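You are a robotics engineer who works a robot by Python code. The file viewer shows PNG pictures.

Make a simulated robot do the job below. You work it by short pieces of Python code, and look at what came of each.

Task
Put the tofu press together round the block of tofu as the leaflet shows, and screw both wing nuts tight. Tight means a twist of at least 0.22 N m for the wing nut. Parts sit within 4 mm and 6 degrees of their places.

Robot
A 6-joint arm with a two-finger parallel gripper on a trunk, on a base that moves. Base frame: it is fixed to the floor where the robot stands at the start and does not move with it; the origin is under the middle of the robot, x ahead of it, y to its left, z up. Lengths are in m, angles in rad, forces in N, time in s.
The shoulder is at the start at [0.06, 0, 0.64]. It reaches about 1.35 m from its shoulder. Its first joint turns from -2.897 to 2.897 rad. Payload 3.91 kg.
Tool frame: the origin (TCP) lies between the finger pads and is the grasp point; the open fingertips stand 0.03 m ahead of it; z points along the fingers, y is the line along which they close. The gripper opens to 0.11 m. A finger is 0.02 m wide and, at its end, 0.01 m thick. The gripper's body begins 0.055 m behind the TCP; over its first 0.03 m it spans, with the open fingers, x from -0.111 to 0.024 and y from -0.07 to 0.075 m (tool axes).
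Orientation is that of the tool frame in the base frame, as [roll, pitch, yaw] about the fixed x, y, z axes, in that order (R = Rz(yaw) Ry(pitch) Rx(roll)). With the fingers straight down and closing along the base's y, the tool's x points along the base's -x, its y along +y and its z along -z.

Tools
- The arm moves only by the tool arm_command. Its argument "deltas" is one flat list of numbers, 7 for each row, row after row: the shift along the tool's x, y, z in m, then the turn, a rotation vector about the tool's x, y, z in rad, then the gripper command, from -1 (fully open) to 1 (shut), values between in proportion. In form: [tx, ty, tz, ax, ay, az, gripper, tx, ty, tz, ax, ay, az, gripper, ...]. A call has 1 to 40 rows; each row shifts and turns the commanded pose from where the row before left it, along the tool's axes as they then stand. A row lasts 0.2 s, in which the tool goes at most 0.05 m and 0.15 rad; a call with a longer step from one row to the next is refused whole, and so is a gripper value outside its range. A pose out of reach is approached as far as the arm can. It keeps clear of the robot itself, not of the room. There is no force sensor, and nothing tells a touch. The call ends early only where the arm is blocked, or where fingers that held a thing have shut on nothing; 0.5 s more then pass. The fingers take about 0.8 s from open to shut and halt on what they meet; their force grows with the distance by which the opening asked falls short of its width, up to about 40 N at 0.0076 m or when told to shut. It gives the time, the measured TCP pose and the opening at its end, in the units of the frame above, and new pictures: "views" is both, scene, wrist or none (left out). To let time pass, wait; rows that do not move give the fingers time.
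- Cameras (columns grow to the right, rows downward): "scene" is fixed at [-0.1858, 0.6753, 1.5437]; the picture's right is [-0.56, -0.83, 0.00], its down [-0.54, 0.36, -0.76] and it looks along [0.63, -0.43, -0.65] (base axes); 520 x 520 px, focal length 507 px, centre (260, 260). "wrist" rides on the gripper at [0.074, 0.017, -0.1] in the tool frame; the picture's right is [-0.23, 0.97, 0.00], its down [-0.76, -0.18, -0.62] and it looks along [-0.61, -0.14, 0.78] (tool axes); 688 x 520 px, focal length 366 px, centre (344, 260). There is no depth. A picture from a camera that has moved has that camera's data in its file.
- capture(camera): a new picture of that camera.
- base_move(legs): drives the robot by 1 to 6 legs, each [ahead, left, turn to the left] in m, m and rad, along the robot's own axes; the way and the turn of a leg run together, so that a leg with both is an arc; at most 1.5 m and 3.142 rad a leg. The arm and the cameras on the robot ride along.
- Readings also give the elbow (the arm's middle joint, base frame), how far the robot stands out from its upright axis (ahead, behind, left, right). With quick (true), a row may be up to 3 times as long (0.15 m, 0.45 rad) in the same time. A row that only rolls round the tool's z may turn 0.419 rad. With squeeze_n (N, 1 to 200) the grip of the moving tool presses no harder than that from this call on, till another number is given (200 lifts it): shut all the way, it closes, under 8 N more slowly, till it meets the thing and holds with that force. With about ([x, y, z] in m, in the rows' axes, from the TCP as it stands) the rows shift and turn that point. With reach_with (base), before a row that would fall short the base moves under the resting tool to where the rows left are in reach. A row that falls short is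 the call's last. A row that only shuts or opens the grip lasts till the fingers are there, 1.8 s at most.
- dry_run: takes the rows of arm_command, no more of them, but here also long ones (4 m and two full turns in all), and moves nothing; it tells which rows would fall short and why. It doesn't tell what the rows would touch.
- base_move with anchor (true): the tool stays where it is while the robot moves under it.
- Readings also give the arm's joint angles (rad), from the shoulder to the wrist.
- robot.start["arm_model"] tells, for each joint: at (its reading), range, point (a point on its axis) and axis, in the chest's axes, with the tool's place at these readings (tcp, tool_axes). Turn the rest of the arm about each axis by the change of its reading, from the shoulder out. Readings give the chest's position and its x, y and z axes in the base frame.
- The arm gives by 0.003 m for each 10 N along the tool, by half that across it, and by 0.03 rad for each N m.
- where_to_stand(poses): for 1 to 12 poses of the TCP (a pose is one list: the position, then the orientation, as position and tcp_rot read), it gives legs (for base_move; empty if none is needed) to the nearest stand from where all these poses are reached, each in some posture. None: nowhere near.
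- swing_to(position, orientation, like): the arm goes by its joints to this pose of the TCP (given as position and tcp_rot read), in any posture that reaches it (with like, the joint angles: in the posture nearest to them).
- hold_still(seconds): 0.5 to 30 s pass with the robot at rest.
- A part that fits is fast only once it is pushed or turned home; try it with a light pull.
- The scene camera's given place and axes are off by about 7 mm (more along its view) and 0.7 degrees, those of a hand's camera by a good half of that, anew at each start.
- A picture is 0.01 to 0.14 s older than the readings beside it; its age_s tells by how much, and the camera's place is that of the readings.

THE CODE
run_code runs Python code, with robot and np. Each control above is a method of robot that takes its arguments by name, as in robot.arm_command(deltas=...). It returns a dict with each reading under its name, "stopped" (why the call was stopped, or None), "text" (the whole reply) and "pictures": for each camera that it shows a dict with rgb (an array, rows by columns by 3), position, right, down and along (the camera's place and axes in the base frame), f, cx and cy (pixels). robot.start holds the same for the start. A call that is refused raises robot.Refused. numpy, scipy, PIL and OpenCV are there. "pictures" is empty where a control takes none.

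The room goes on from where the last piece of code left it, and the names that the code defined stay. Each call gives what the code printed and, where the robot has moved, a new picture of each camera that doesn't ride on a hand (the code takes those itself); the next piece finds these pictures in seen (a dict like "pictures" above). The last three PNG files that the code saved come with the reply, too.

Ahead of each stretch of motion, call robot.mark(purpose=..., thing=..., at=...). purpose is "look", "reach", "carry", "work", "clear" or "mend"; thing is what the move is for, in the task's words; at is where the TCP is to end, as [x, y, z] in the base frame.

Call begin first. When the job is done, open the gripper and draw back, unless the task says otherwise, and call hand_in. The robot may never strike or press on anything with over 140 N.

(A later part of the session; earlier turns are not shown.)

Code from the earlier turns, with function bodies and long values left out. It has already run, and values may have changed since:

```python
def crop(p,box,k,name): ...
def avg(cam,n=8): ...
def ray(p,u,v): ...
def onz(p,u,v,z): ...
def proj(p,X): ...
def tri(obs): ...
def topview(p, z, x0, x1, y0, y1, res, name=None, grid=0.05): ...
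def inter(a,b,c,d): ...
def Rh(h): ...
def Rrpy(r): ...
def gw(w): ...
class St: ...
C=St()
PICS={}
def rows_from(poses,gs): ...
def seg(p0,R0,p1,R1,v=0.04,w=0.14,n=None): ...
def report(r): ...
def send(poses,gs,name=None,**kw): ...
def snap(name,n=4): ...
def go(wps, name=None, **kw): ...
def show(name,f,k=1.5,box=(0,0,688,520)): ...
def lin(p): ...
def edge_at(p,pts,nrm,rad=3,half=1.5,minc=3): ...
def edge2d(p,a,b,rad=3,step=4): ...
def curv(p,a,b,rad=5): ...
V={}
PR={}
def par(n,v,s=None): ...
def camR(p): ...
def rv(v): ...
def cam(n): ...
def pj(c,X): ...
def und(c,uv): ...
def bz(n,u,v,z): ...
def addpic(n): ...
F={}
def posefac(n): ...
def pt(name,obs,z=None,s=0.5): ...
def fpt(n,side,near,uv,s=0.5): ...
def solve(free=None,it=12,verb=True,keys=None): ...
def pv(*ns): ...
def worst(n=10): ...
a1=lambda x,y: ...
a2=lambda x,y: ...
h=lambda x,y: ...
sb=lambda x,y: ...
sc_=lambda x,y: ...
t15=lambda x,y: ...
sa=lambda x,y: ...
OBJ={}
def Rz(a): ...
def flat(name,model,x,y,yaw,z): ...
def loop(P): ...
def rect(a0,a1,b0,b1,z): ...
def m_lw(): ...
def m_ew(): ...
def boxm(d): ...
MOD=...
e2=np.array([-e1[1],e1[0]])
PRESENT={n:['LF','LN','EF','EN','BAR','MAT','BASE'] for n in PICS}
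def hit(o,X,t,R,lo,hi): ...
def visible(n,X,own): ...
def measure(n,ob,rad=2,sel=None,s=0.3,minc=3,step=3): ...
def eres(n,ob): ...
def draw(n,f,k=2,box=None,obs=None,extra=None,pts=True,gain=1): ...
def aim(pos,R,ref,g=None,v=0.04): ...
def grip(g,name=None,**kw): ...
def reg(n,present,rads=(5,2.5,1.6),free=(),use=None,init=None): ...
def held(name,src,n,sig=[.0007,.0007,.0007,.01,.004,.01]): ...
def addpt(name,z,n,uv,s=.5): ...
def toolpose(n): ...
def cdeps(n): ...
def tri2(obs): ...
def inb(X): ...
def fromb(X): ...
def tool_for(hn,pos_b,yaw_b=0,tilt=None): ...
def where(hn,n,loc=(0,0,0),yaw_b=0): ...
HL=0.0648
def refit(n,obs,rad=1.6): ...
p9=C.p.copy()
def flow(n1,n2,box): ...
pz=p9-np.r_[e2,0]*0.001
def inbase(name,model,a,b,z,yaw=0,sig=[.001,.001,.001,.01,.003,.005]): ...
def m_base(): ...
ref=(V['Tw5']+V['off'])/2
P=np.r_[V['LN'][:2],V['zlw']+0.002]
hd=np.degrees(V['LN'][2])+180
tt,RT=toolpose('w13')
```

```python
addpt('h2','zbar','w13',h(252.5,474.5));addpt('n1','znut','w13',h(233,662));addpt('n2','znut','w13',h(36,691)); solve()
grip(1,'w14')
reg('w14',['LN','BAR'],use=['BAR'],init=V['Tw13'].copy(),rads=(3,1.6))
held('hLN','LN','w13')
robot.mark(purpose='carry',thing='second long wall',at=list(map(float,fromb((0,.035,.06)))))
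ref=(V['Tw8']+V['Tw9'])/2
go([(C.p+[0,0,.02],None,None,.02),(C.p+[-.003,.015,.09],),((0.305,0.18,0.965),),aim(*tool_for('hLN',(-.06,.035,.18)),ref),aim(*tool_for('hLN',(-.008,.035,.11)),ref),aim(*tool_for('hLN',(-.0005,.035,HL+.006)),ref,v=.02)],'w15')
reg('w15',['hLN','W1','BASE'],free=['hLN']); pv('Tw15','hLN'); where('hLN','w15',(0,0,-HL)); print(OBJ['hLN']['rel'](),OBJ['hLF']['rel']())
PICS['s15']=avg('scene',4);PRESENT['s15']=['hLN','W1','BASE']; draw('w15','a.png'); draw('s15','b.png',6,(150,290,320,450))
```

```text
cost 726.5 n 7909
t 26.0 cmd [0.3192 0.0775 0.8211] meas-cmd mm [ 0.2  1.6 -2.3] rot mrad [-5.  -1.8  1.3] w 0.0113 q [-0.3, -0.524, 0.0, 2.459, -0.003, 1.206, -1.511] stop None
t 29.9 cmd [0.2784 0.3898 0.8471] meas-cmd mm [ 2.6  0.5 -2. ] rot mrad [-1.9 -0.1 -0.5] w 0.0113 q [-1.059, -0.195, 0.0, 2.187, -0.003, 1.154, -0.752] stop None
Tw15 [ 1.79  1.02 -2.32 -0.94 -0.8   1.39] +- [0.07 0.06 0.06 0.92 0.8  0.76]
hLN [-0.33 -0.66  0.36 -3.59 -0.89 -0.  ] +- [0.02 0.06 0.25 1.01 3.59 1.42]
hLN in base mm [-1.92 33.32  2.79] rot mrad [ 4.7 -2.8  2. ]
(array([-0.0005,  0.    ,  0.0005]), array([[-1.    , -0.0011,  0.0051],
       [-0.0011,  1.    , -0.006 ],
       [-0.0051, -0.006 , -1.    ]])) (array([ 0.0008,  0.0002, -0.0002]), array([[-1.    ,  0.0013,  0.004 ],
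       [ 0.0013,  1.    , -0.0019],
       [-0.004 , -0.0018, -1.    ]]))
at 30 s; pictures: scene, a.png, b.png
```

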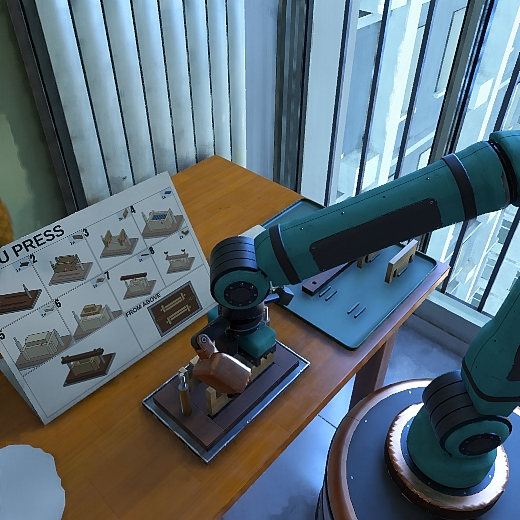

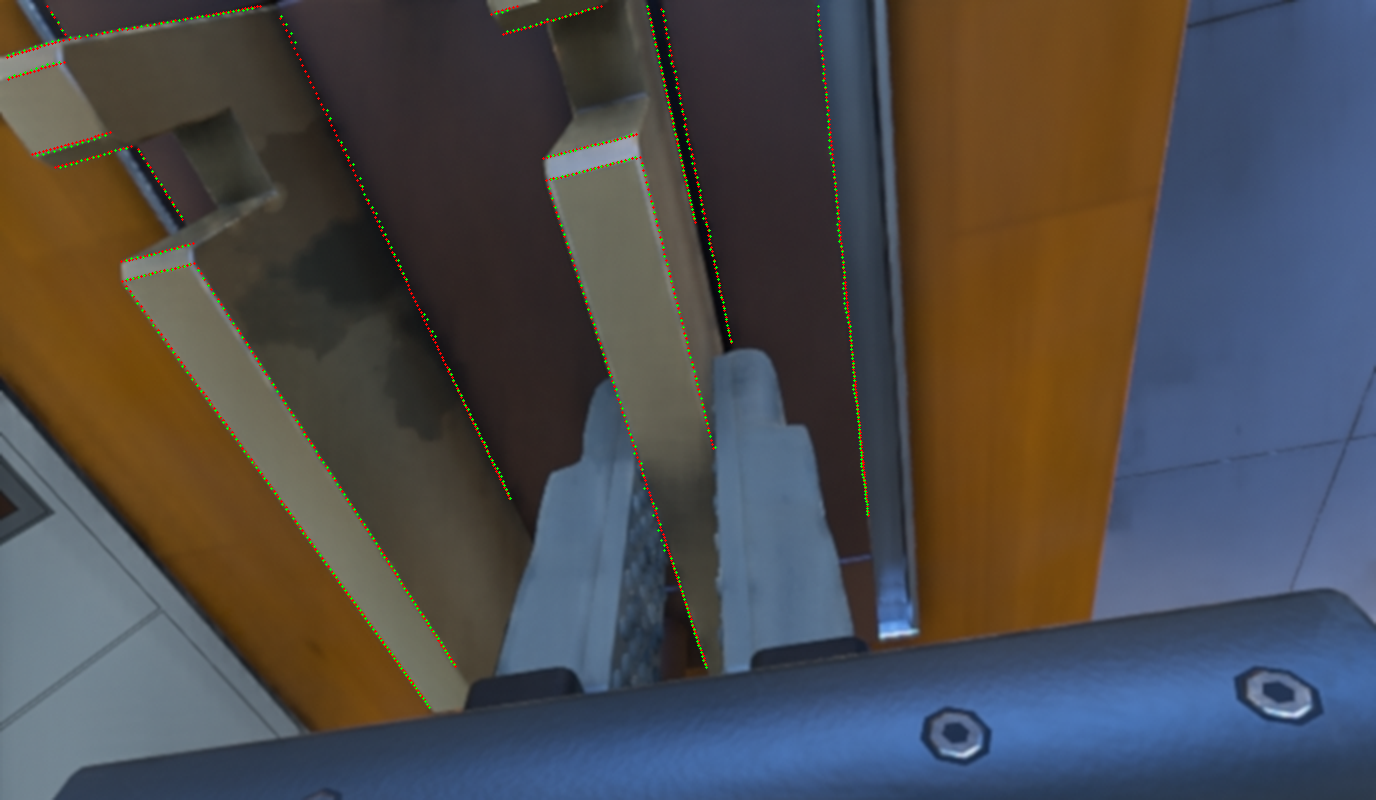

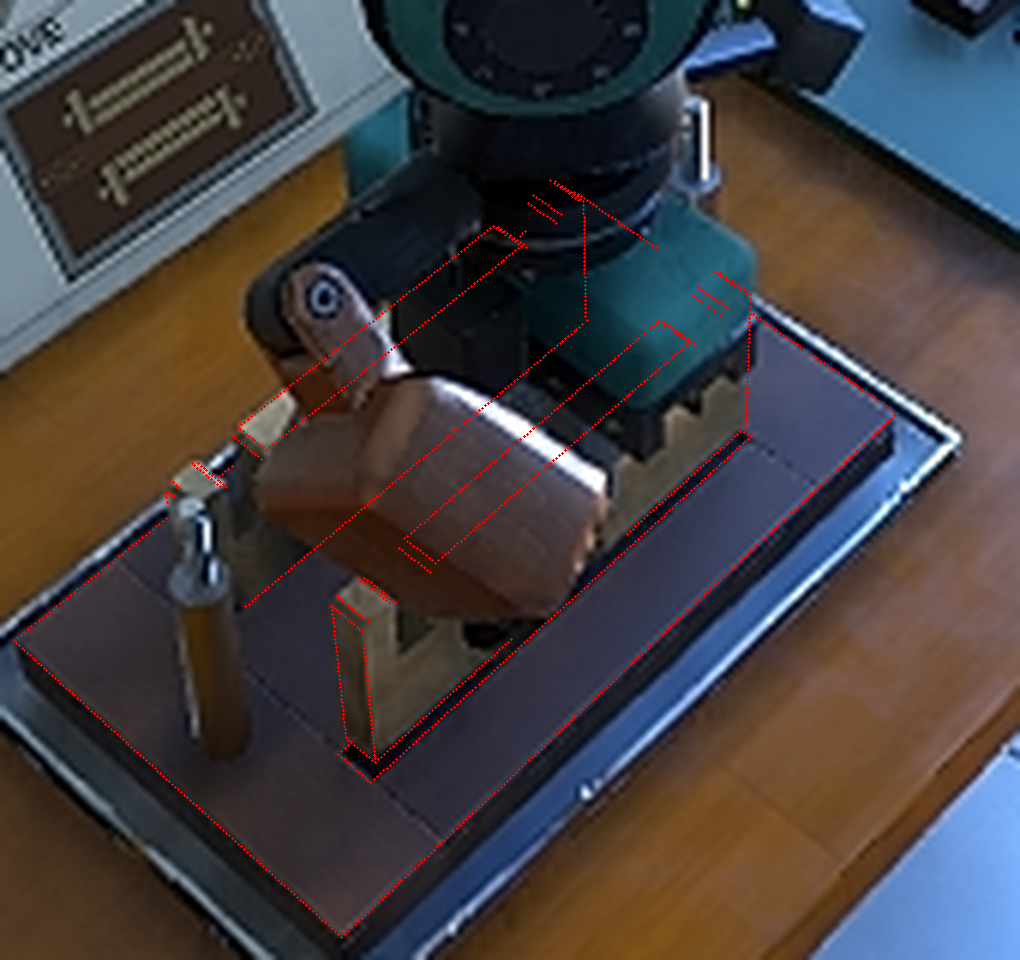

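```python
solve(); pv('W1','Tw15','BASE','zb','dB'); where('hLN','w15',(0,0,-HL))
a0=V['W1'][0]*0.6
go([aim(*tool_for('hLN',(a0,.0349,HL+.002)),'w15'),aim(*tool_for('hLN',(a0,.0349,HL+.001)),'w15'),aim(*tool_for('hLN',(a0,.0349,HL-.008)),'w15',v=.003)],'w16')
reg('w16',['hLN','W1','BASE'],init=V['Tw15']+[0,0,.002,0,0,0]); pv('Tw16'); where('hLN','w16',(0,0,-HL)); eres('w16','hLN'); draw('w16','a.png')
```

```text
cost 885.5 n 9167
W1 [ -1.48 -34.94  59.39   0.61   2.95  -3.8 ] +- [0.18 0.12 0.29 2.62 1.28 1.02]
Tw15 [ 1.65  1.08 -1.68 -3.79  1.53  0.15] +- [0.38 0.38 0.4  1.34 1.3  1.09]
BASE [ 311.3   401.48 1814.59] +- [0.39 0.5  1.27]
zb [776.4] +- [0.68]
dB [119.73  69.5   81.96  28.1   41.43] +- [0.22 0.15 0.16 0.08 0.1 ]
hLN in base mm [-2.45 33.43  3.98] rot mrad [7.5 0.9 1. ]
t 31.3 cmd [0.2762 0.3907 0.8351] meas-cmd mm [ 2.2  1.8 -0.9] rot mrad [-4.  -3.4 -0.5] w 0.0113 q [-1.07, -0.194, 0.0, 2.203, -0.014, 1.127, -0.738] stop None
Tw16 [ 1.12  0.85  1.27 -5.2  -4.3   0.68] +- [0.08 0.07 0.07 0.93 1.13 0.9 ]
hLN in base mm [-1.17 35.13 -5.04] rot mrad [-5.3  2.8  0.5]
w16 hLN {0: (76, -0.18, 0.46), 3: (16, 0.06, 0.1), 4: (4, 0.35, 0.11), 6: (16, 0.07, 0.14), 7: (16, -0.17, 0.29), 12: (36, 0.0, 0.25)}
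at 31 s; pictures: scene, a.png
```

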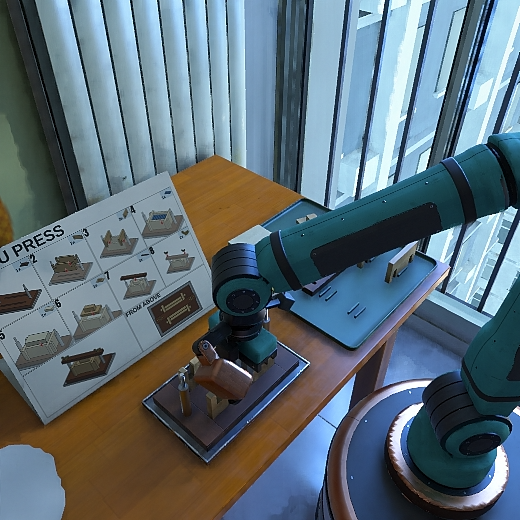

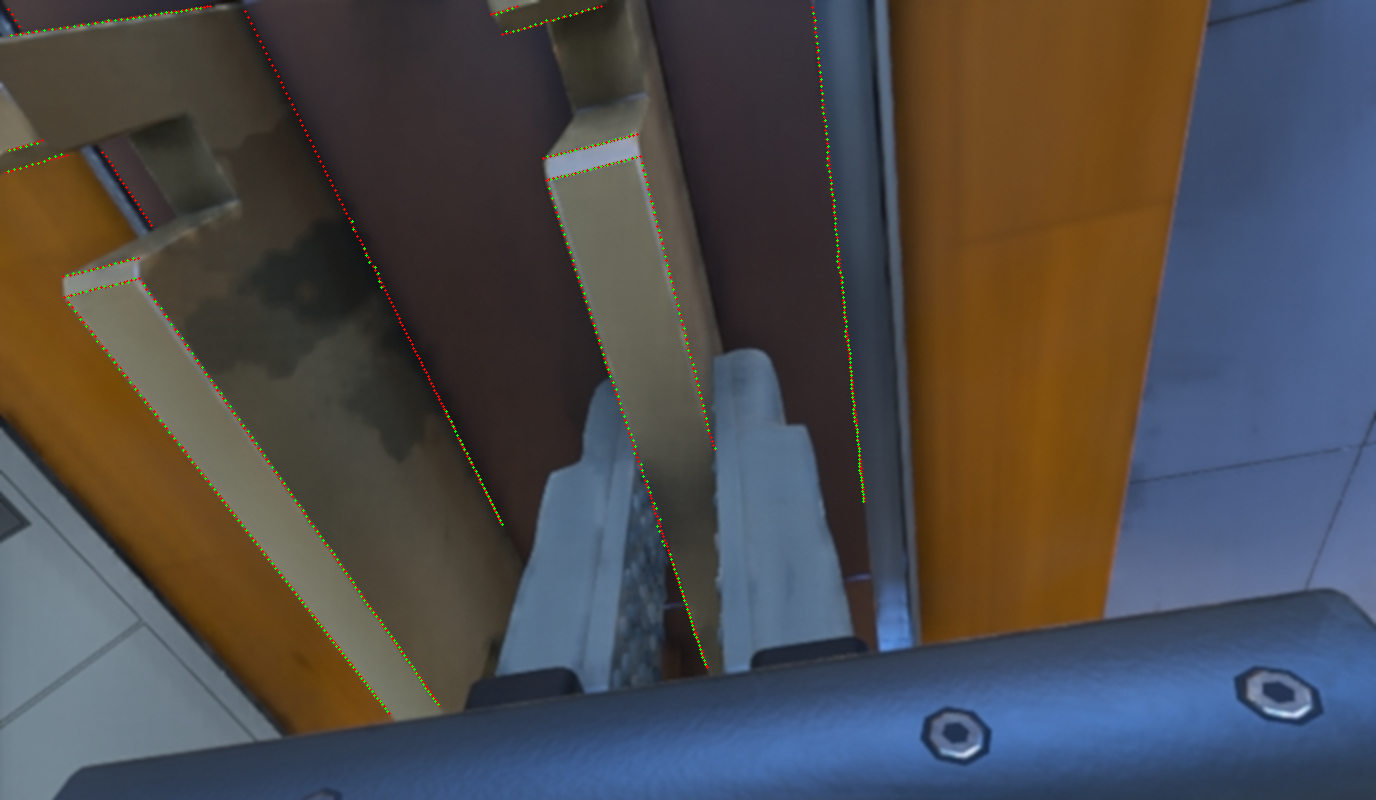

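```python
c=cam('w5'); tt,RT=toolpose('w5')
for uv in [(828,350),(846,410),(876,412),(900,490),(948,620),(970,632)]:
    d=RT.T@c[1]@np.append(und(c,h(*uv)),1); o=RT.T@(c[0]-tt); X=o+d*(0.01-o[0])/d[0]; print('finger outer',np.round((X-[0,PICS['w5']['w']/2,0])*1e3,1))
robot.mark(purpose='clear',thing='second long wall',at=[0.32,0.33,0.945])
send([(C.p+[0,0,.002],C.R)],[1]); grip(gw(.035))
go([(C.p+[0,0,.04],None,None,.03),((0.287,0.375,0.925),),((0.32,0.325,0.945),)],'w17')
PICS['s17']=avg('scene',4)
inbase('W2','lw',-.001,.035,.0594)
reg('w17',['W1','W2','BASE'],free=['W2']); solve(); pv('Tw17','W1','W2'); draw('w17','a.png')
ref=(V['Tw5']+V['Tw13'])/2
P=np.r_[V['EF'][:2],V['zew']+0.008]; hd=np.degrees(V['EF'][2])+180
robot.mark(purpose='reach',thing='first end wall',at=list(map(float,P)))
go([((0.415,0.0,0.93),None,None,.045),aim(P+[0,.008,.075],hd,ref),aim(P+[0,0,.04],hd,ref),aim(P,hd,ref,None,0.02)],'w18')
reg('w18',['EF','EN','BAR','MAT']); pv('Tw18'); draw('w18','b.png')
tt,RT=toolpose('w18'); print(RT.T@(OBJ['EF']['fr']()[0]-tt))
```

```text
finger outer [10.  11.  23.3]
finger outer [10.  10.8  2.7]
finger outer [10.  14.9  0.5]
finger outer [ 10.   14.3 -19. ]
finger outer [ 10.   14.4 -41.9]
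finger outer [ 10.  16. -44.]
t 31.9 cmd [0.2762 0.3907 0.8371] meas-cmd mm [ 1.3  1.3 -1. ] rot mrad [-4.  -3.4 -0.5] w 0.0113 q [-1.072, -0.194, 0.0, 2.201, -0.014, 1.131, -0.737] stop None
t 32.5 cmd [0.2762 0.3907 0.8371] meas-cmd mm [ 1.6  1.3 -1.1] rot mrad [-5.2 -2.7 -1.5] w 0.0353 q [-1.072, -0.194, 0.0, 2.199, -0.014, 1.133, -0.738] stop None
t 34.3 cmd [0.32  0.325 0.945] meas-cmd mm [ 0.3  1.5 -0.9] rot mrad [-2.3 -2.  -0.5] w 0.0353 q [-0.902, -0.298, 0.0, 2.082, -0.009, 1.351, -0.909] stop None
cost 1157.3 n 10211
Tw17 [-0.16  1.12 -0.36 -4.32 -1.36  0.87] +- [0.35 0.33 0.35 1.03 1.18 0.92]
W1 [ -1.79 -34.96  59.57   0.79   2.1   -3.5 ] +- [0.15 0.1  0.24 2.02 1.06 0.78]
W2 [-0.95 34.25 59.84  8.49  2.29 -6.7 ] +- [0.25 0.13 0.55 2.95 2.88 1.09]
t 38.3 cmd [ 0.4337 -0.0738  0.8233] meas-cmd mm [2.  0.8 1. ] rot mrad [-1.1 -5.8  5.9] w 0.0353 q [0.194, -0.307, 0.0, 2.314, 0.003, 1.131, -2.011] stop None
Tw18 [ 1.54  1.03  0.25 -1.35 -3.83  1.5 ] +- [0.03 0.03 0.04 0.51 0.55 0.32]
[-0.0008  0.001   0.0091]
at 38 s; pictures: scene, a.png, b.png
```

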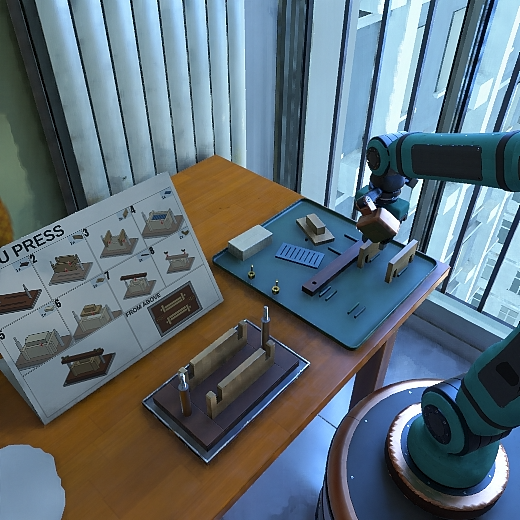

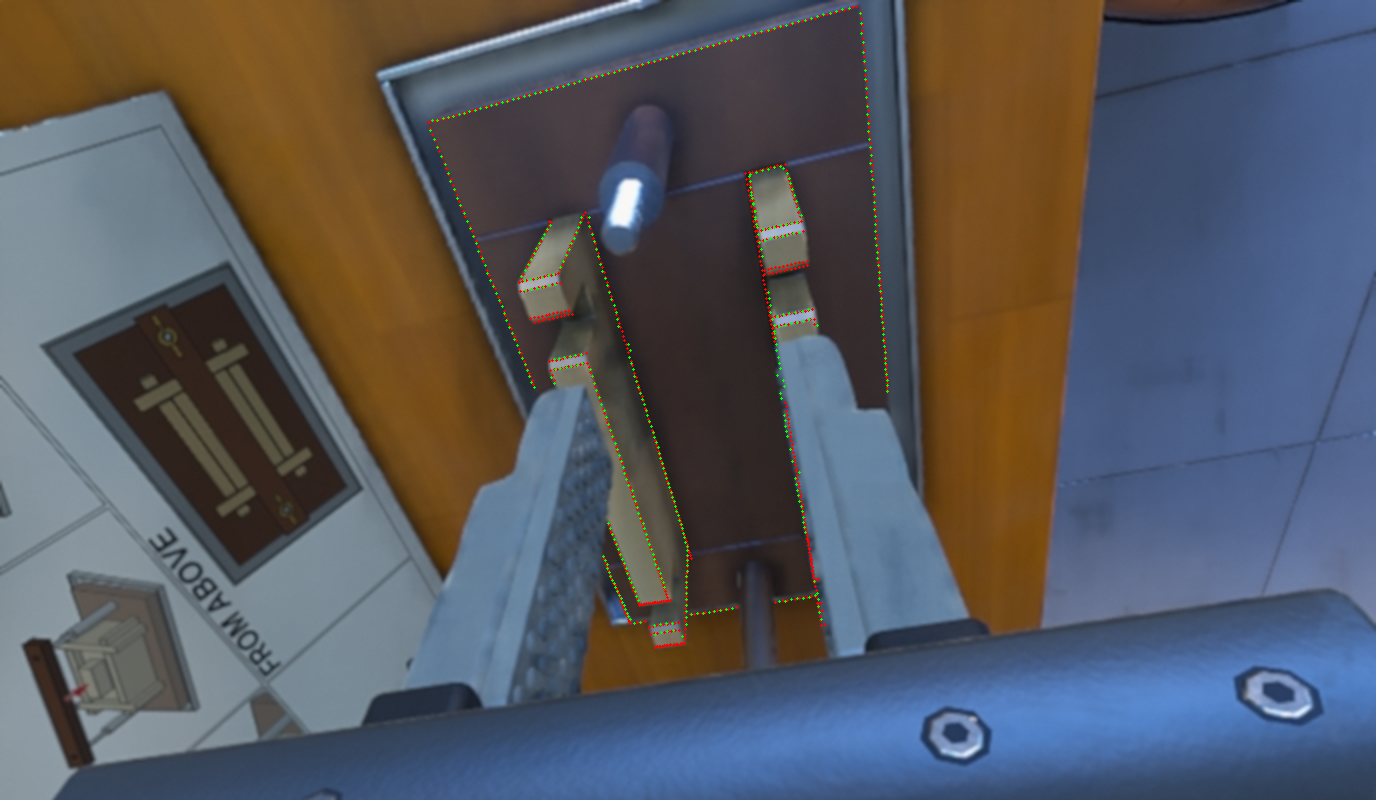

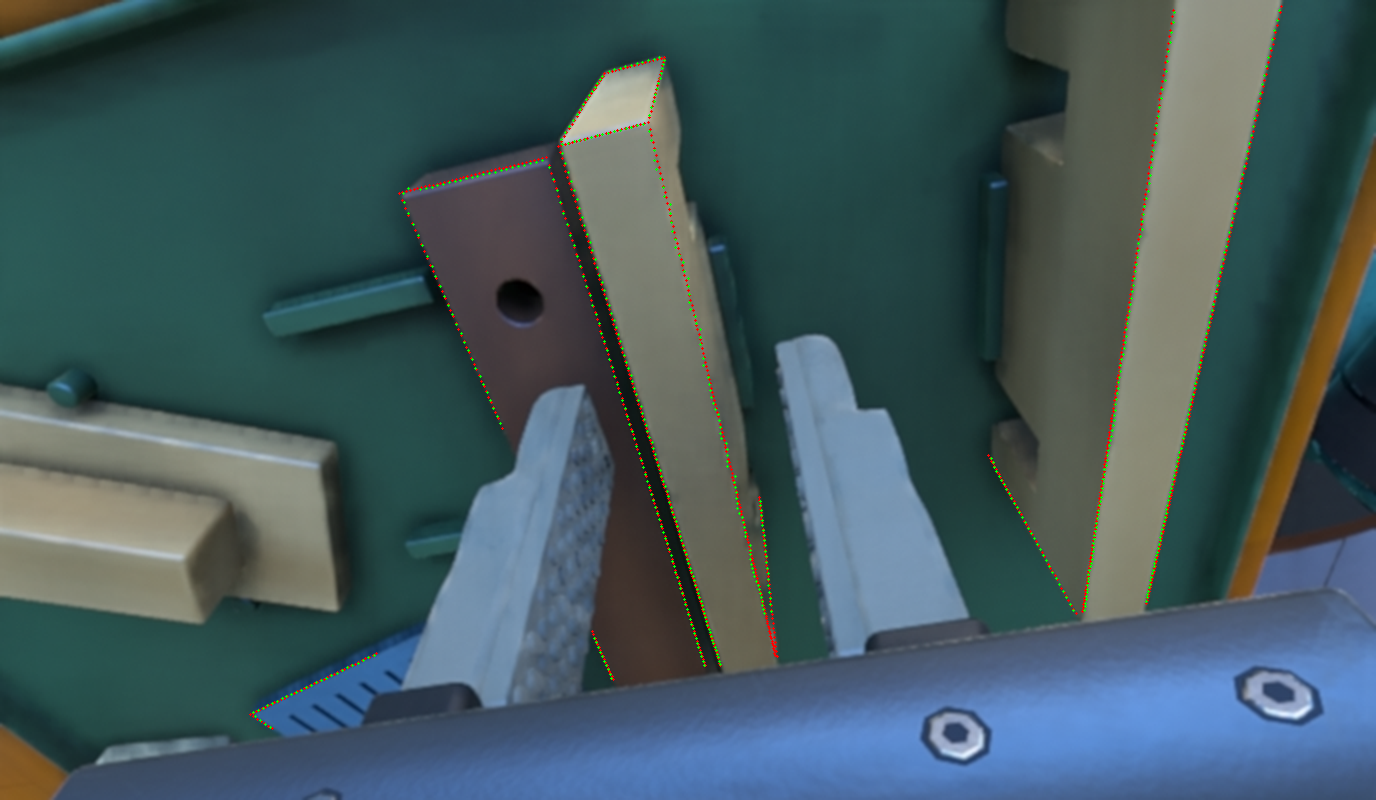

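```python
addpt('h1','zbar','w18',h(520,303)); solve(); pv('dEW','dBar','EF','zew')
grip(1,'w19')
held('hEF','EF','w18',sig=[.0007,.001,.0007,.01,.004,.01])
robot.mark(purpose='carry',thing='first end wall',at=list(map(float,fromb((.06,0,.069)))))
ref=(V['Tw8']+V['Tw15']+V['off'])/3; HE=0.060; ZT=0.0597
ac=(V['W1'][0]+V['W2'][0])/2; bc=(V['W1'][1]+V['W2'][1])/2
go([(C.p+[0,0,.02],None,None,.02),(C.p+[-.003,.015,.09],),((0.39,0.08,0.96),255),aim(*tool_for('hEF',(-.11,bc,.195),-90),ref,v=.045),aim(*tool_for('hEF',(0.0,bc,.175),-90),ref)],'w20')
reg('w20',['hEF','W1','W2','BASE'],free=['hEF'],rads=(6,4,2.5,1.6)); pv('Tw20','hEF'); print(OBJ['hEF']['rel']()); draw('w20','a.png')
```

```text
cost 1272.4 n 10856
dEW [54.67  6.02 61.79] +- [0.07 0.02 0.58]
dBar [124.99  14.96  15.  ] +- [0.14 0.03 4.  ]
EF [ 433.95  -72.37 1812.96] +- [0.31 0.36 1.08]
zew [814.59] +- [0.57]
t 39.4 cmd [ 0.4337 -0.0738  0.8233] meas-cmd mm [2.2 0.8 1. ] rot mrad [-2.8  1.2 -2. ] w 0.0108 q [0.192, -0.304, 0.0, 2.313, 0.002, 1.136, -2.005] stop None
t 43.4 cmd [0.3103 0.3991 0.9608] meas-cmd mm [ 0.2  2.7 -1.9] rot mrad [-2.5 -1.3 -0. ] w 0.0108 q [-1.018, -0.204, 0.0, 1.976, -0.005, 1.368, 0.775] stop None
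Tw20 [ 1.36  0.03  0.32  5.31 11.3   1.37] +- [0.12 0.11 0.07 0.67 0.75 0.38]
hEF [-0.45 -1.48  1.78 -8.37 -2.08 -2.26] +- [0.07 0.09 0.42 1.8  0.91 1.14]
(array([-0.0012, -0.0004,  0.0108]), array([[-1.    ,  0.0001, -0.0007],
       [ 0.0001,  0.9999, -0.0107],
       [ 0.0007, -0.0107, -0.9999]]))
at 43 s; pictures: scene, a.png
```

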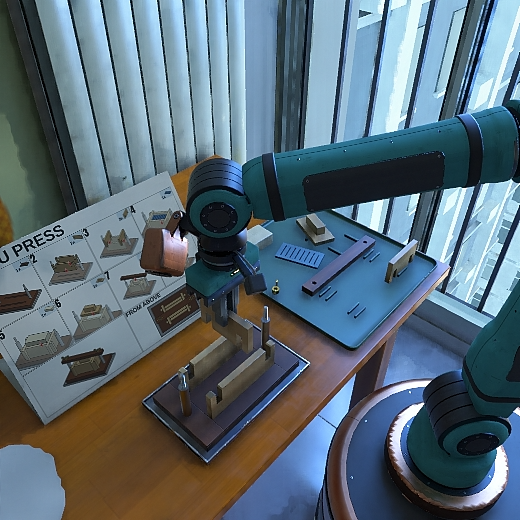

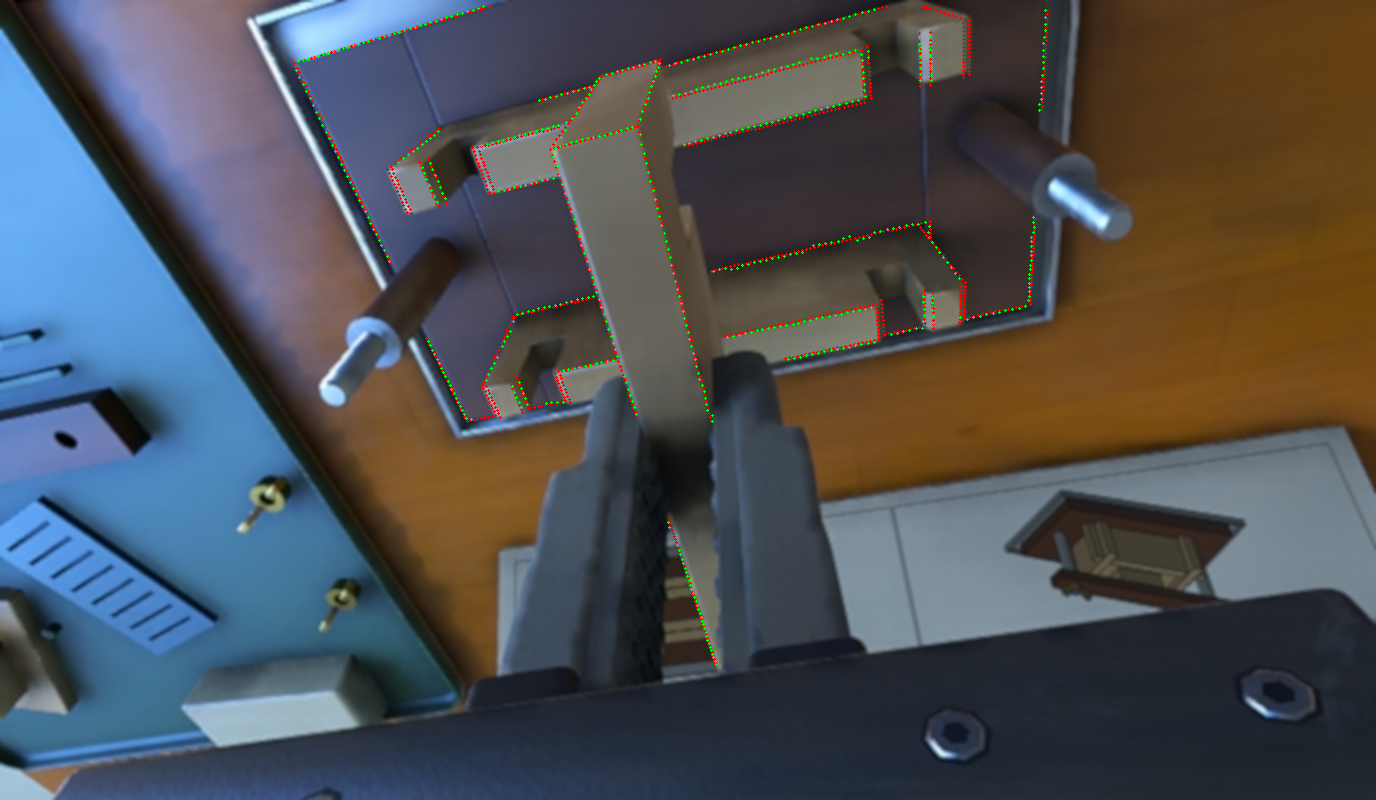

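```python
PR['hEF'][1][2]=.0002
PRESENT['w20']+=['BAR','MAT']; refit('w20',['BAR','MAT'],3)
addpt('h2','zbar','w20',h(65.5,440));addpt('n1','znut','w20',h(267,495));addpt('n2','znut','w20',h(341,596))
pt('P1',dict(w7=h(772,326.5),w12=h(716,216),w17=h(620,239),w20=h(332,394),s0=sa(680,87)),'zP')
pt('P2',dict(w20=h(1114,222),s0=sa(261,425)),'zP')
solve()
for n in ['w7','w8','w12','w15','w17','w20']: refit(n,PRESENT[n],2)
solve(); pv('he','off','Tw20','W1','W2','BASE','zb','dB','dLW','dEW','hEF'); worst(5); print(OBJ['hEF']['rel']())
for k in ('P1','P2'): print(inb(np.r_[V[k],V['zP']])*1e3)
def notch(s):
    P=[]
    for w in ('W1','W2'):
        t,R=OBJ[w]['fr'](); P.append(inb(t+R@np.array([s*(V['dLW'][3]+V['dLW'][4])/2,0,0])))
    d=P[1]-P[0]; return (P[0]+P[1])/2, np.degrees(np.arctan2(d[1],d[0]))-90,P
print(notch(1),notch(-1))
m,dy,_=notch(1); ref=(V['Tw20']+V['off'])/2
go([aim(*tool_for('hEF',(m[0]-.008,m[1],ZT+HE+.025),-90+dy),ref),aim(*tool_for('hEF',(m[0],m[1],ZT+HE+.007),-90+dy),ref,v=.012)],'w21')
reg('w21',['hEF','W1','W2','BASE'],rads=(6,4,2.5,1.6)); pv('Tw21'); where('hEF','w21',(0,0,-HE),-90+dy); draw('w21','a.png')
PICS['s21']=avg('scene',4);PRESENT['s21']=PRESENT['w21']; draw('s21','b.png',7,(150,310,290,440))
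```

```text
cost 1581.7 n 11557
cost 1708.6 n 11703
he [-3.77  0.04  3.18  8.16 -1.64 -0.34] +- [0.21 0.13 0.38 0.67 0.77 0.87]
off [ 0.55  1.47  0.13 -2.56 -1.44  0.41] +- [0.3  0.3  0.3  0.85 0.85 0.87]
Tw20 [ 0.11  1.5  -0.23 -3.06  0.13 -1.45] +- [0.36 0.38 0.31 0.93 0.95 0.68]
W1 [ -0.75 -35.17  58.89  -1.82   1.99  -1.98] +- [0.08 0.08 0.18 1.79 0.88 0.65]
W2 [ 0.28 34.75 58.68  1.89 -1.34 -1.6 ] +- [0.09 0.09 0.23 2.14 2.   0.7 ]
BASE [ 311.71  400.91 1813.37] +- [0.31 0.37 0.87]
zb [777.33] +- [0.52]
dB [119.5   69.47  81.65  28.09  41.38] +- [0.16 0.1  0.12 0.05 0.07]
dLW [80.02  6.02 64.34 54.42 67.53  2.09 30.  ] +- [0.09 0.01 0.11 0.06 0.08 0.01 1.  ]
dEW [54.69  6.   62.03] +- [0.07 0.02 0.55]
hEF [-0.23 -1.31  0.19 -7.21 -1.6  -2.42] +- [0.2  0.1  0.19 2.04 1.25 1.42]
2.24 ('f', 'w0', -1, 1) [-0.3 -3.1]
2.19 ('pt', 'n2', 'w20') [-0.   3.1]
1.98 ('pt', 'n1', 'w20') [0.4 2.8]
1.96 ('pt', 'lid1', 'w0') [2.7 0.7]
1.58 ('e', 'w17', 'W2') [0.6 3.8 4.  3.7 3.6 2.5 2.6 2.7 2.6 2.6 0.3 0.4]
(array([-0.001 , -0.0003,  0.0092]), array([[-1.    ,  0.0002, -0.0012],
       [ 0.0002,  1.    , -0.0095],
       [ 0.0012, -0.0095, -1.    ]]))
[-99.9742  -0.3735 105.539 ]
[ 98.7583   0.3977 105.539 ]
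(array([ 0.0607, -0.0003,  0.0588]), np.float64(-0.8409605489426042), [array([ 0.0602, -0.0353,  0.0588]), array([0.0613, 0.0347, 0.0588])]) (array([-0.0612, -0.0001,  0.0588]), np.float64(-0.8413439840378913), [array([-0.0617, -0.035 ,  0.059 ]), array([-0.0607,  0.0348,  0.0586])])
t 45.2 cmd [0.296  0.4586 0.9132] meas-cmd mm [ 1.1  2.1 -2.2] rot mrad [-2.9 -0.5  0.4] w 0.0108 q [-1.101, -0.11, 0.0, 1.977, -0.009, 1.279, 0.878] stop None
Tw21 [ 1.23  1.83 -0.53 -2.56  1.39 -3.6 ] +- [0.09 0.06 0.08 0.53 0.63 0.41]
hEF in base mm [60.9  -1.14 66.21] rot mrad [ 1.9 -0.7 -3.1]
at 45 s; pictures: scene, a.png, b.png
```

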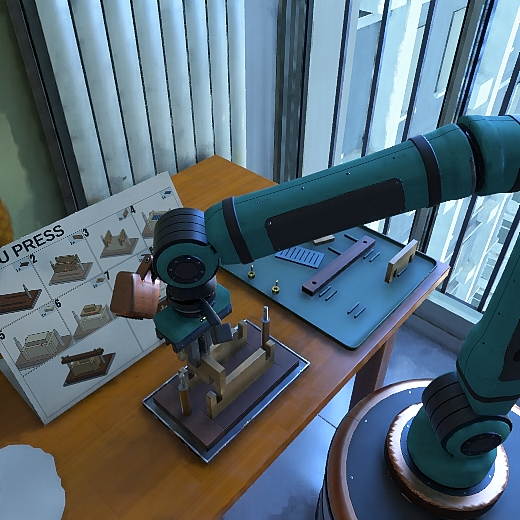

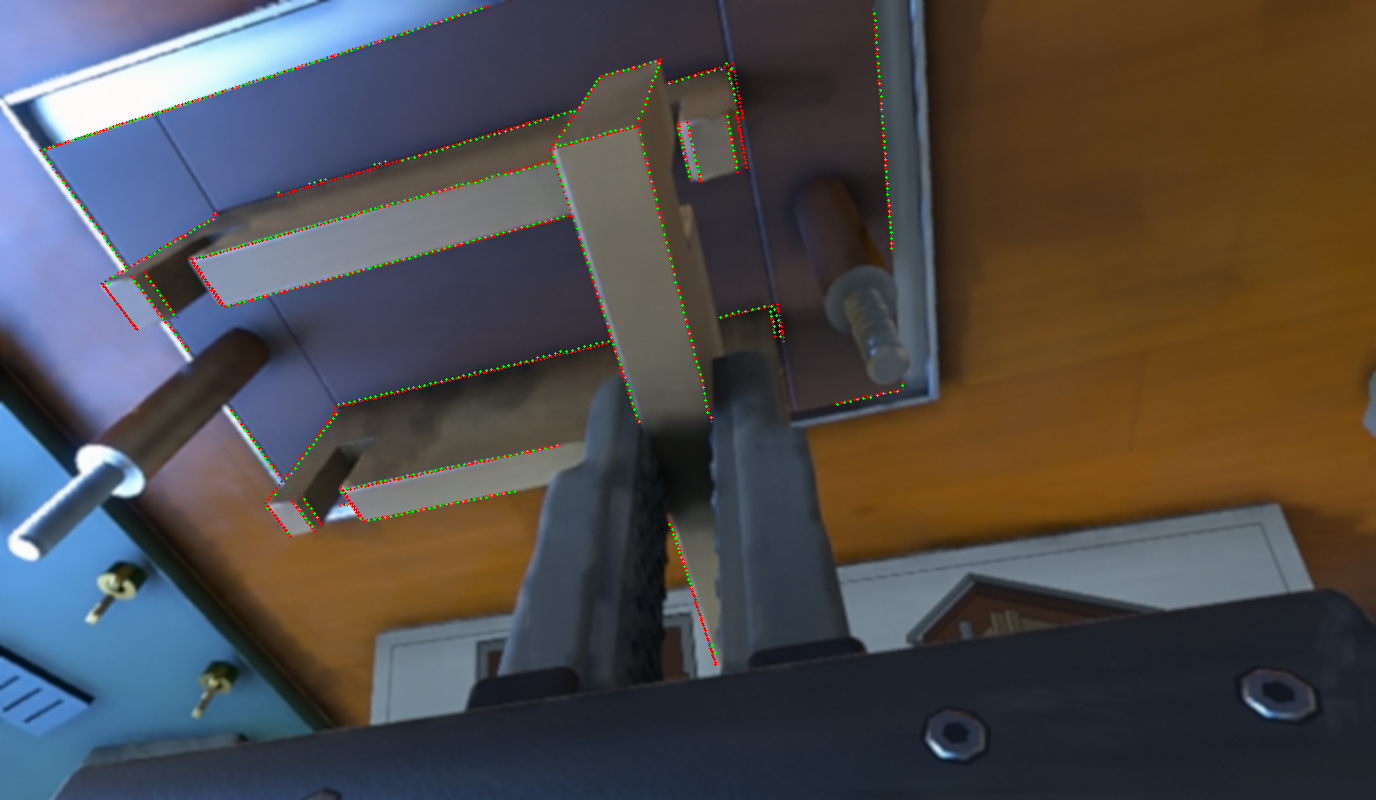

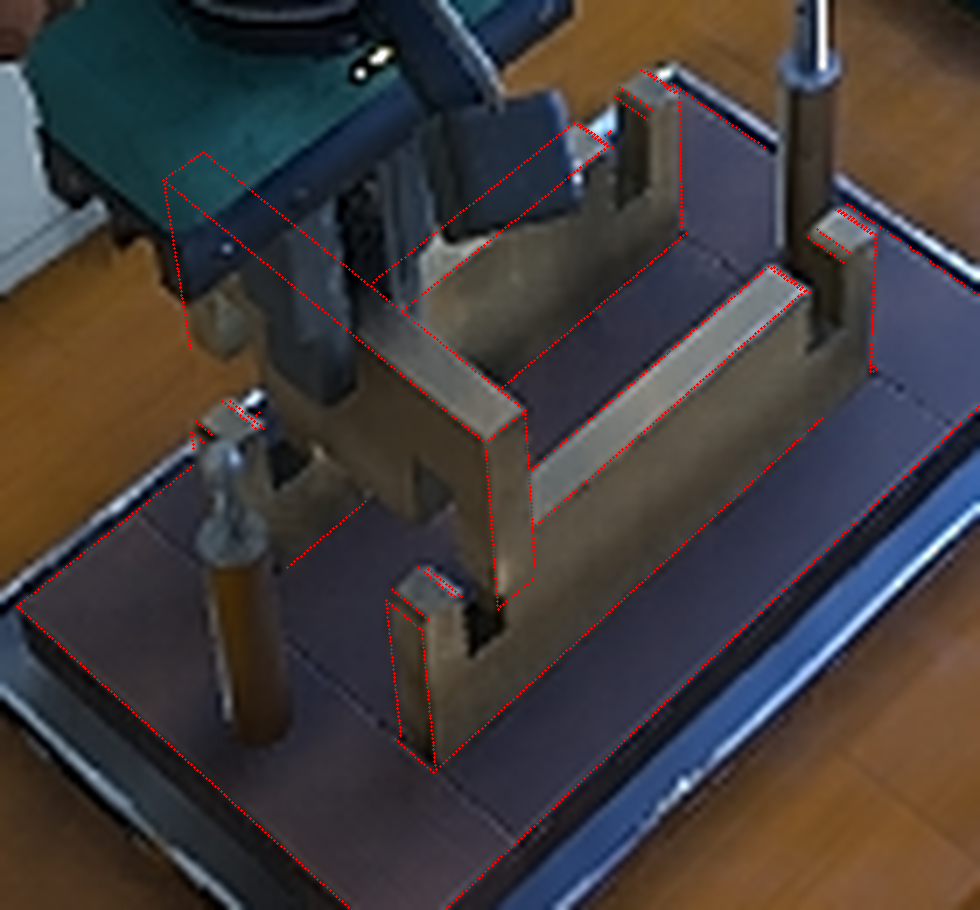

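```python
addpt('P1','zP','w21',h(25,547),.7); addpt('P2','zP','w21',h(888,364),.7)
solve(); pv('Tw21','W1','W2'); m,dy,_=notch(1); print(m,dy); where('hEF','w21',(0,0,-HE),-90)
def dzerr(): return C.r['position'][2]-C.p[2]
def slide(hn,a,b,yaw,ref,zs,v=.008,lim=.003):
    z0=dzerr()
    for z in zs:
        go([aim(*tool_for(hn,(a,b,zz),yaw),ref,v=v) for zz in np.atleast_1d(z)])
        if C.r['stopped'] or dzerr()-z0>lim: print('RESISTS at',z); return False
    return True
ok=slide('hEF',m[0],m[1],-90+dy*.6,'w21',[(ZT+HE+.002,ZT+HE-.007),ZT+HE-.037,HE])
snap('w22'); reg('w22',['hEF','W1','W2','BASE'],rads=(6,4,2.5,1.6)); pv('Tw22'); where('hEF','w22',(0,0,0),-90); eres('w22','hEF'); draw('w22','a.png')
```

```text
cost 2000.2 n 12453
Tw21 [ 1.16  1.81 -0.86 -3.12  0.99 -2.71] +- [0.35 0.35 0.3  0.91 0.97 0.74]
W1 [ -0.51 -35.18  58.67  -5.74   0.72  -0.52] +- [0.06 0.07 0.14 1.63 0.79 0.61]
W2 [ 0.41 34.79 58.63 -0.8  -1.93 -0.87] +- [0.06 0.08 0.18 1.77 1.42 0.61]
[ 0.0609 -0.0002  0.0587] -0.7594813216688721
hEF in base mm [60.99 -1.16 65.52] rot mrad [  1.5   0.5 -16.6]
t 46.3 cmd [0.2951 0.4582 0.9004] meas-cmd mm [ 1.6  1.8 -1.9] rot mrad [-7.6  4.1 -0.3] w 0.0108 q [-1.101, -0.106, 0.0, 1.998, -0.009, 1.257, 0.869] stop None
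t 47.5 cmd [0.2951 0.4582 0.8704] meas-cmd mm [ 1.9  1.  -2.6] rot mrad [-5.2  2.6 -0.3] w 0.0108 q [-1.1, -0.094, 0.0, 2.044, -0.009, 1.199, 0.867] stop None
t 48.6 cmd [0.2951 0.4582 0.8477] meas-cmd mm [-0.1  1.4 -1.6] rot mrad [-6.9  1.2 -2.3] w 0.0108 q [-1.103, -0.082, 0.0, 2.073, -0.01, 1.155, 0.871] stop None
Tw22 [  1.16   1.7   -0.68 -11.51  -2.09  -6.8 ] +- [0.05 0.02 0.05 0.41 0.46 0.38]
hEF in base mm [60.7  -0.22 60.19] rot mrad [ -1.    8.9 -12. ]
w22 hEF {0: (71, -0.23, 0.2), 2: (38, 0.15, 0.29), 3: (15, 0.38, 0.18), 5: (14, -0.09, 0.33), 6: (11, 0.21, 0.31)}
at 49 s; pictures: scene, a.png
```

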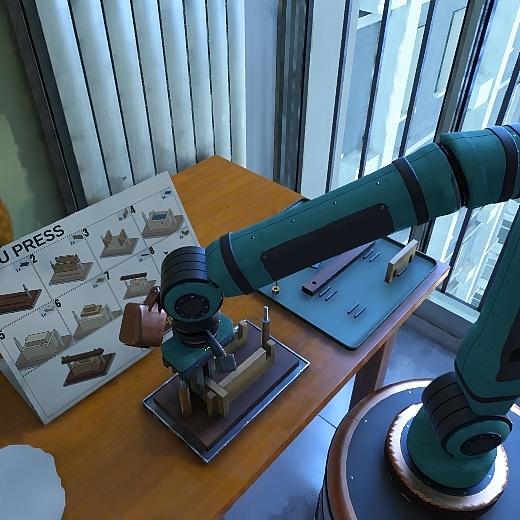

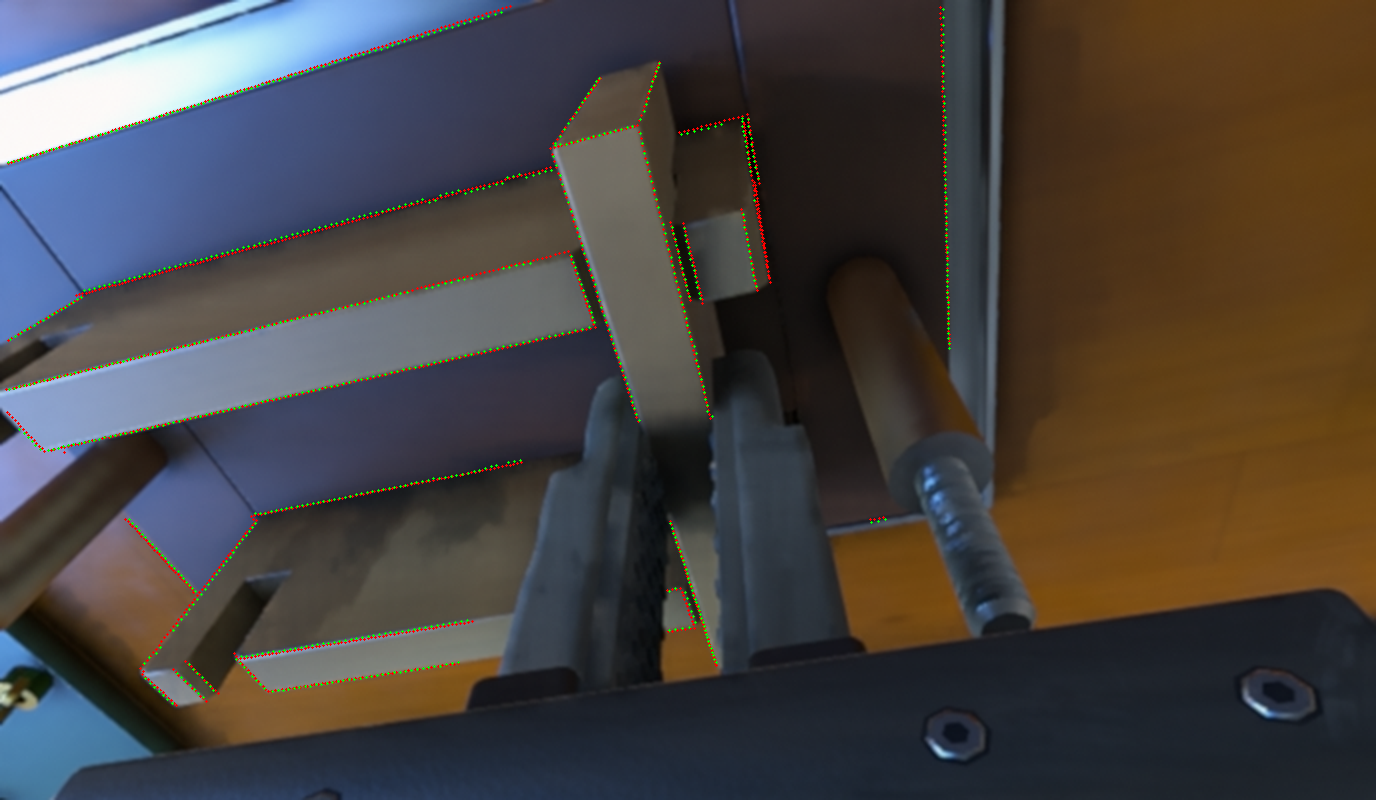

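```python
go([(C.p+[0,0,-.005],None,None,.003)],'w23'); reg('w23',['hEF','W1','W2','BASE'],rads=(6,4,2.5,1.6)); where('hEF','w23',(0,0,0),-90); eres('w23','hEF')
ztop=inb(OBJ['hEF']['fr']('w23')[0])[2]
if abs(ztop-0.0587)<0.0015:
    robot.mark(purpose='clear',thing='first end wall',at=[0.305,0.42,0.94])
    send([(C.p+[0,0,.003],C.R)],[1]); grip(gw(.022))
    go([(C.p+[0,0,.03],None,None,.03),(C.p+[.003,-.012,.075],None,gw(.03)),((0.305,0.385,0.955),180,gw(.035))],'w24')
    inbase('E1','ew',m[0],m[1],.0587,-90,sig=[.001,.001,.001,.005,.01,.02])
    reg('w24',['E1','W1','W2','BASE'],free=['E1'],rads=(6,4,2.5,1.6)); pv('Tw24','E1'); draw('w24','a.png')
    ref=(V['Tw18']+V['Tw13'])/2; ref[5]=0
    P=np.r_[V['EN'][:2],V['zew']+0.009]; hd=np.degrees(V['EN'][2])
    robot.mark(purpose='reach',thing='second end wall',at=list(map(float,P)))
    go([((0.335,0.15,0.955),137,None,.045),aim(P+[0,.025,.09],hd,ref,v=.045)],'w25')
    reg('w25',['EN','BAR','MAT'],rads=(7,4,2.5,1.6)); pv('Tw25'); draw('w25','b.png')
```

```text
t 49.3 cmd [0.2951 0.4582 0.8427] meas-cmd mm [0.3 0.8 0.7] rot mrad [-4.9  1.6 -2.3] w 0.0108 q [-1.101, -0.079, 0.0, 2.077, -0.01, 1.148, 0.871] stop None
hEF in base mm [60.61 -0.36 56.77] rot mrad [ -1.1   7.8 -12.3]
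w23 hEF {0: (49, -0.28, 0.22), 2: (38, 0.12, 0.29), 3: (14, 0.31, 0.2), 5: (13, -0.0, 0.3), 6: (10, 0.22, 0.46)}
at 49 s; pictures: scene
```

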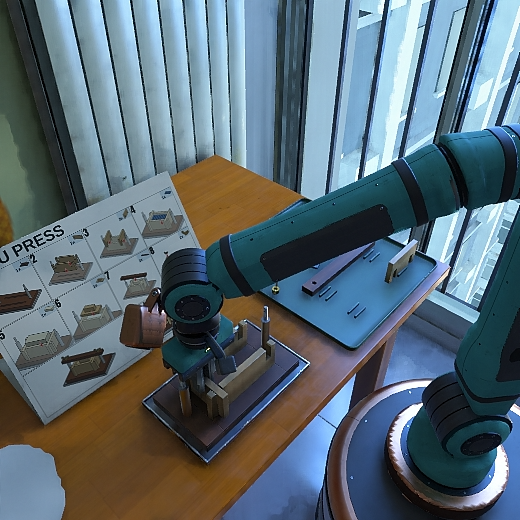

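```python
draw('w23','a.png',4,(220,10,440,340),obs=[],gain=1.5); PICS['s23']=avg('scene',4); draw('s23','b.png',8,(170,340,290,440),obs=[],gain=1.5)
for o in PRESENT['w23']: eres('w23',o)
```

```text
w23 hEF {0: (49, -0.28, 0.22), 2: (38, 0.12, 0.29), 3: (14, 0.31, 0.2), 5: (13, -0.0, 0.3), 6: (10, 0.22, 0.46)}
w23 W1 {0: (39, 0.01, 0.29), 3: (7, -0.28, 0.06), 4: (7, 0.2, 0.03), 5: (7, -0.88, 0.1), 6: (1, -1.2, 0.0), 7: (7, -0.14, 0.14), 11: (31, 0.92, 0.31), 12: (45, -0.83, 0.09), 15: (7, 1.37, 0.03)}
w23 W2 {0: (95, -0.32, 0.19), 3: (5, -1.2, 0.14), 11: (15, 0.03, 0.04), 12: (86, 0.09, 0.23), 15: (13, 0.78, 0.14), 16: (11, -0.41, 0.3), 17: (14, 0.03, 0.09), 19: (11, -0.1, 0.11), 22: (1, -0.87, 0.0), 23: (11, -0.62, 0.29)}
w23 BASE {0: (3, 1.07, 0.13), 1: (55, 0.4, 0.39), 2: (90, -0.44, 0.48), 3: (23, -0.96, 0.17), 5: (11, -0.38, 0.19), 6: (95, 1.22, 1.14), 10: (50, 0.5, 0.29)}
at 49 s; pictures: a.png, b.png
```

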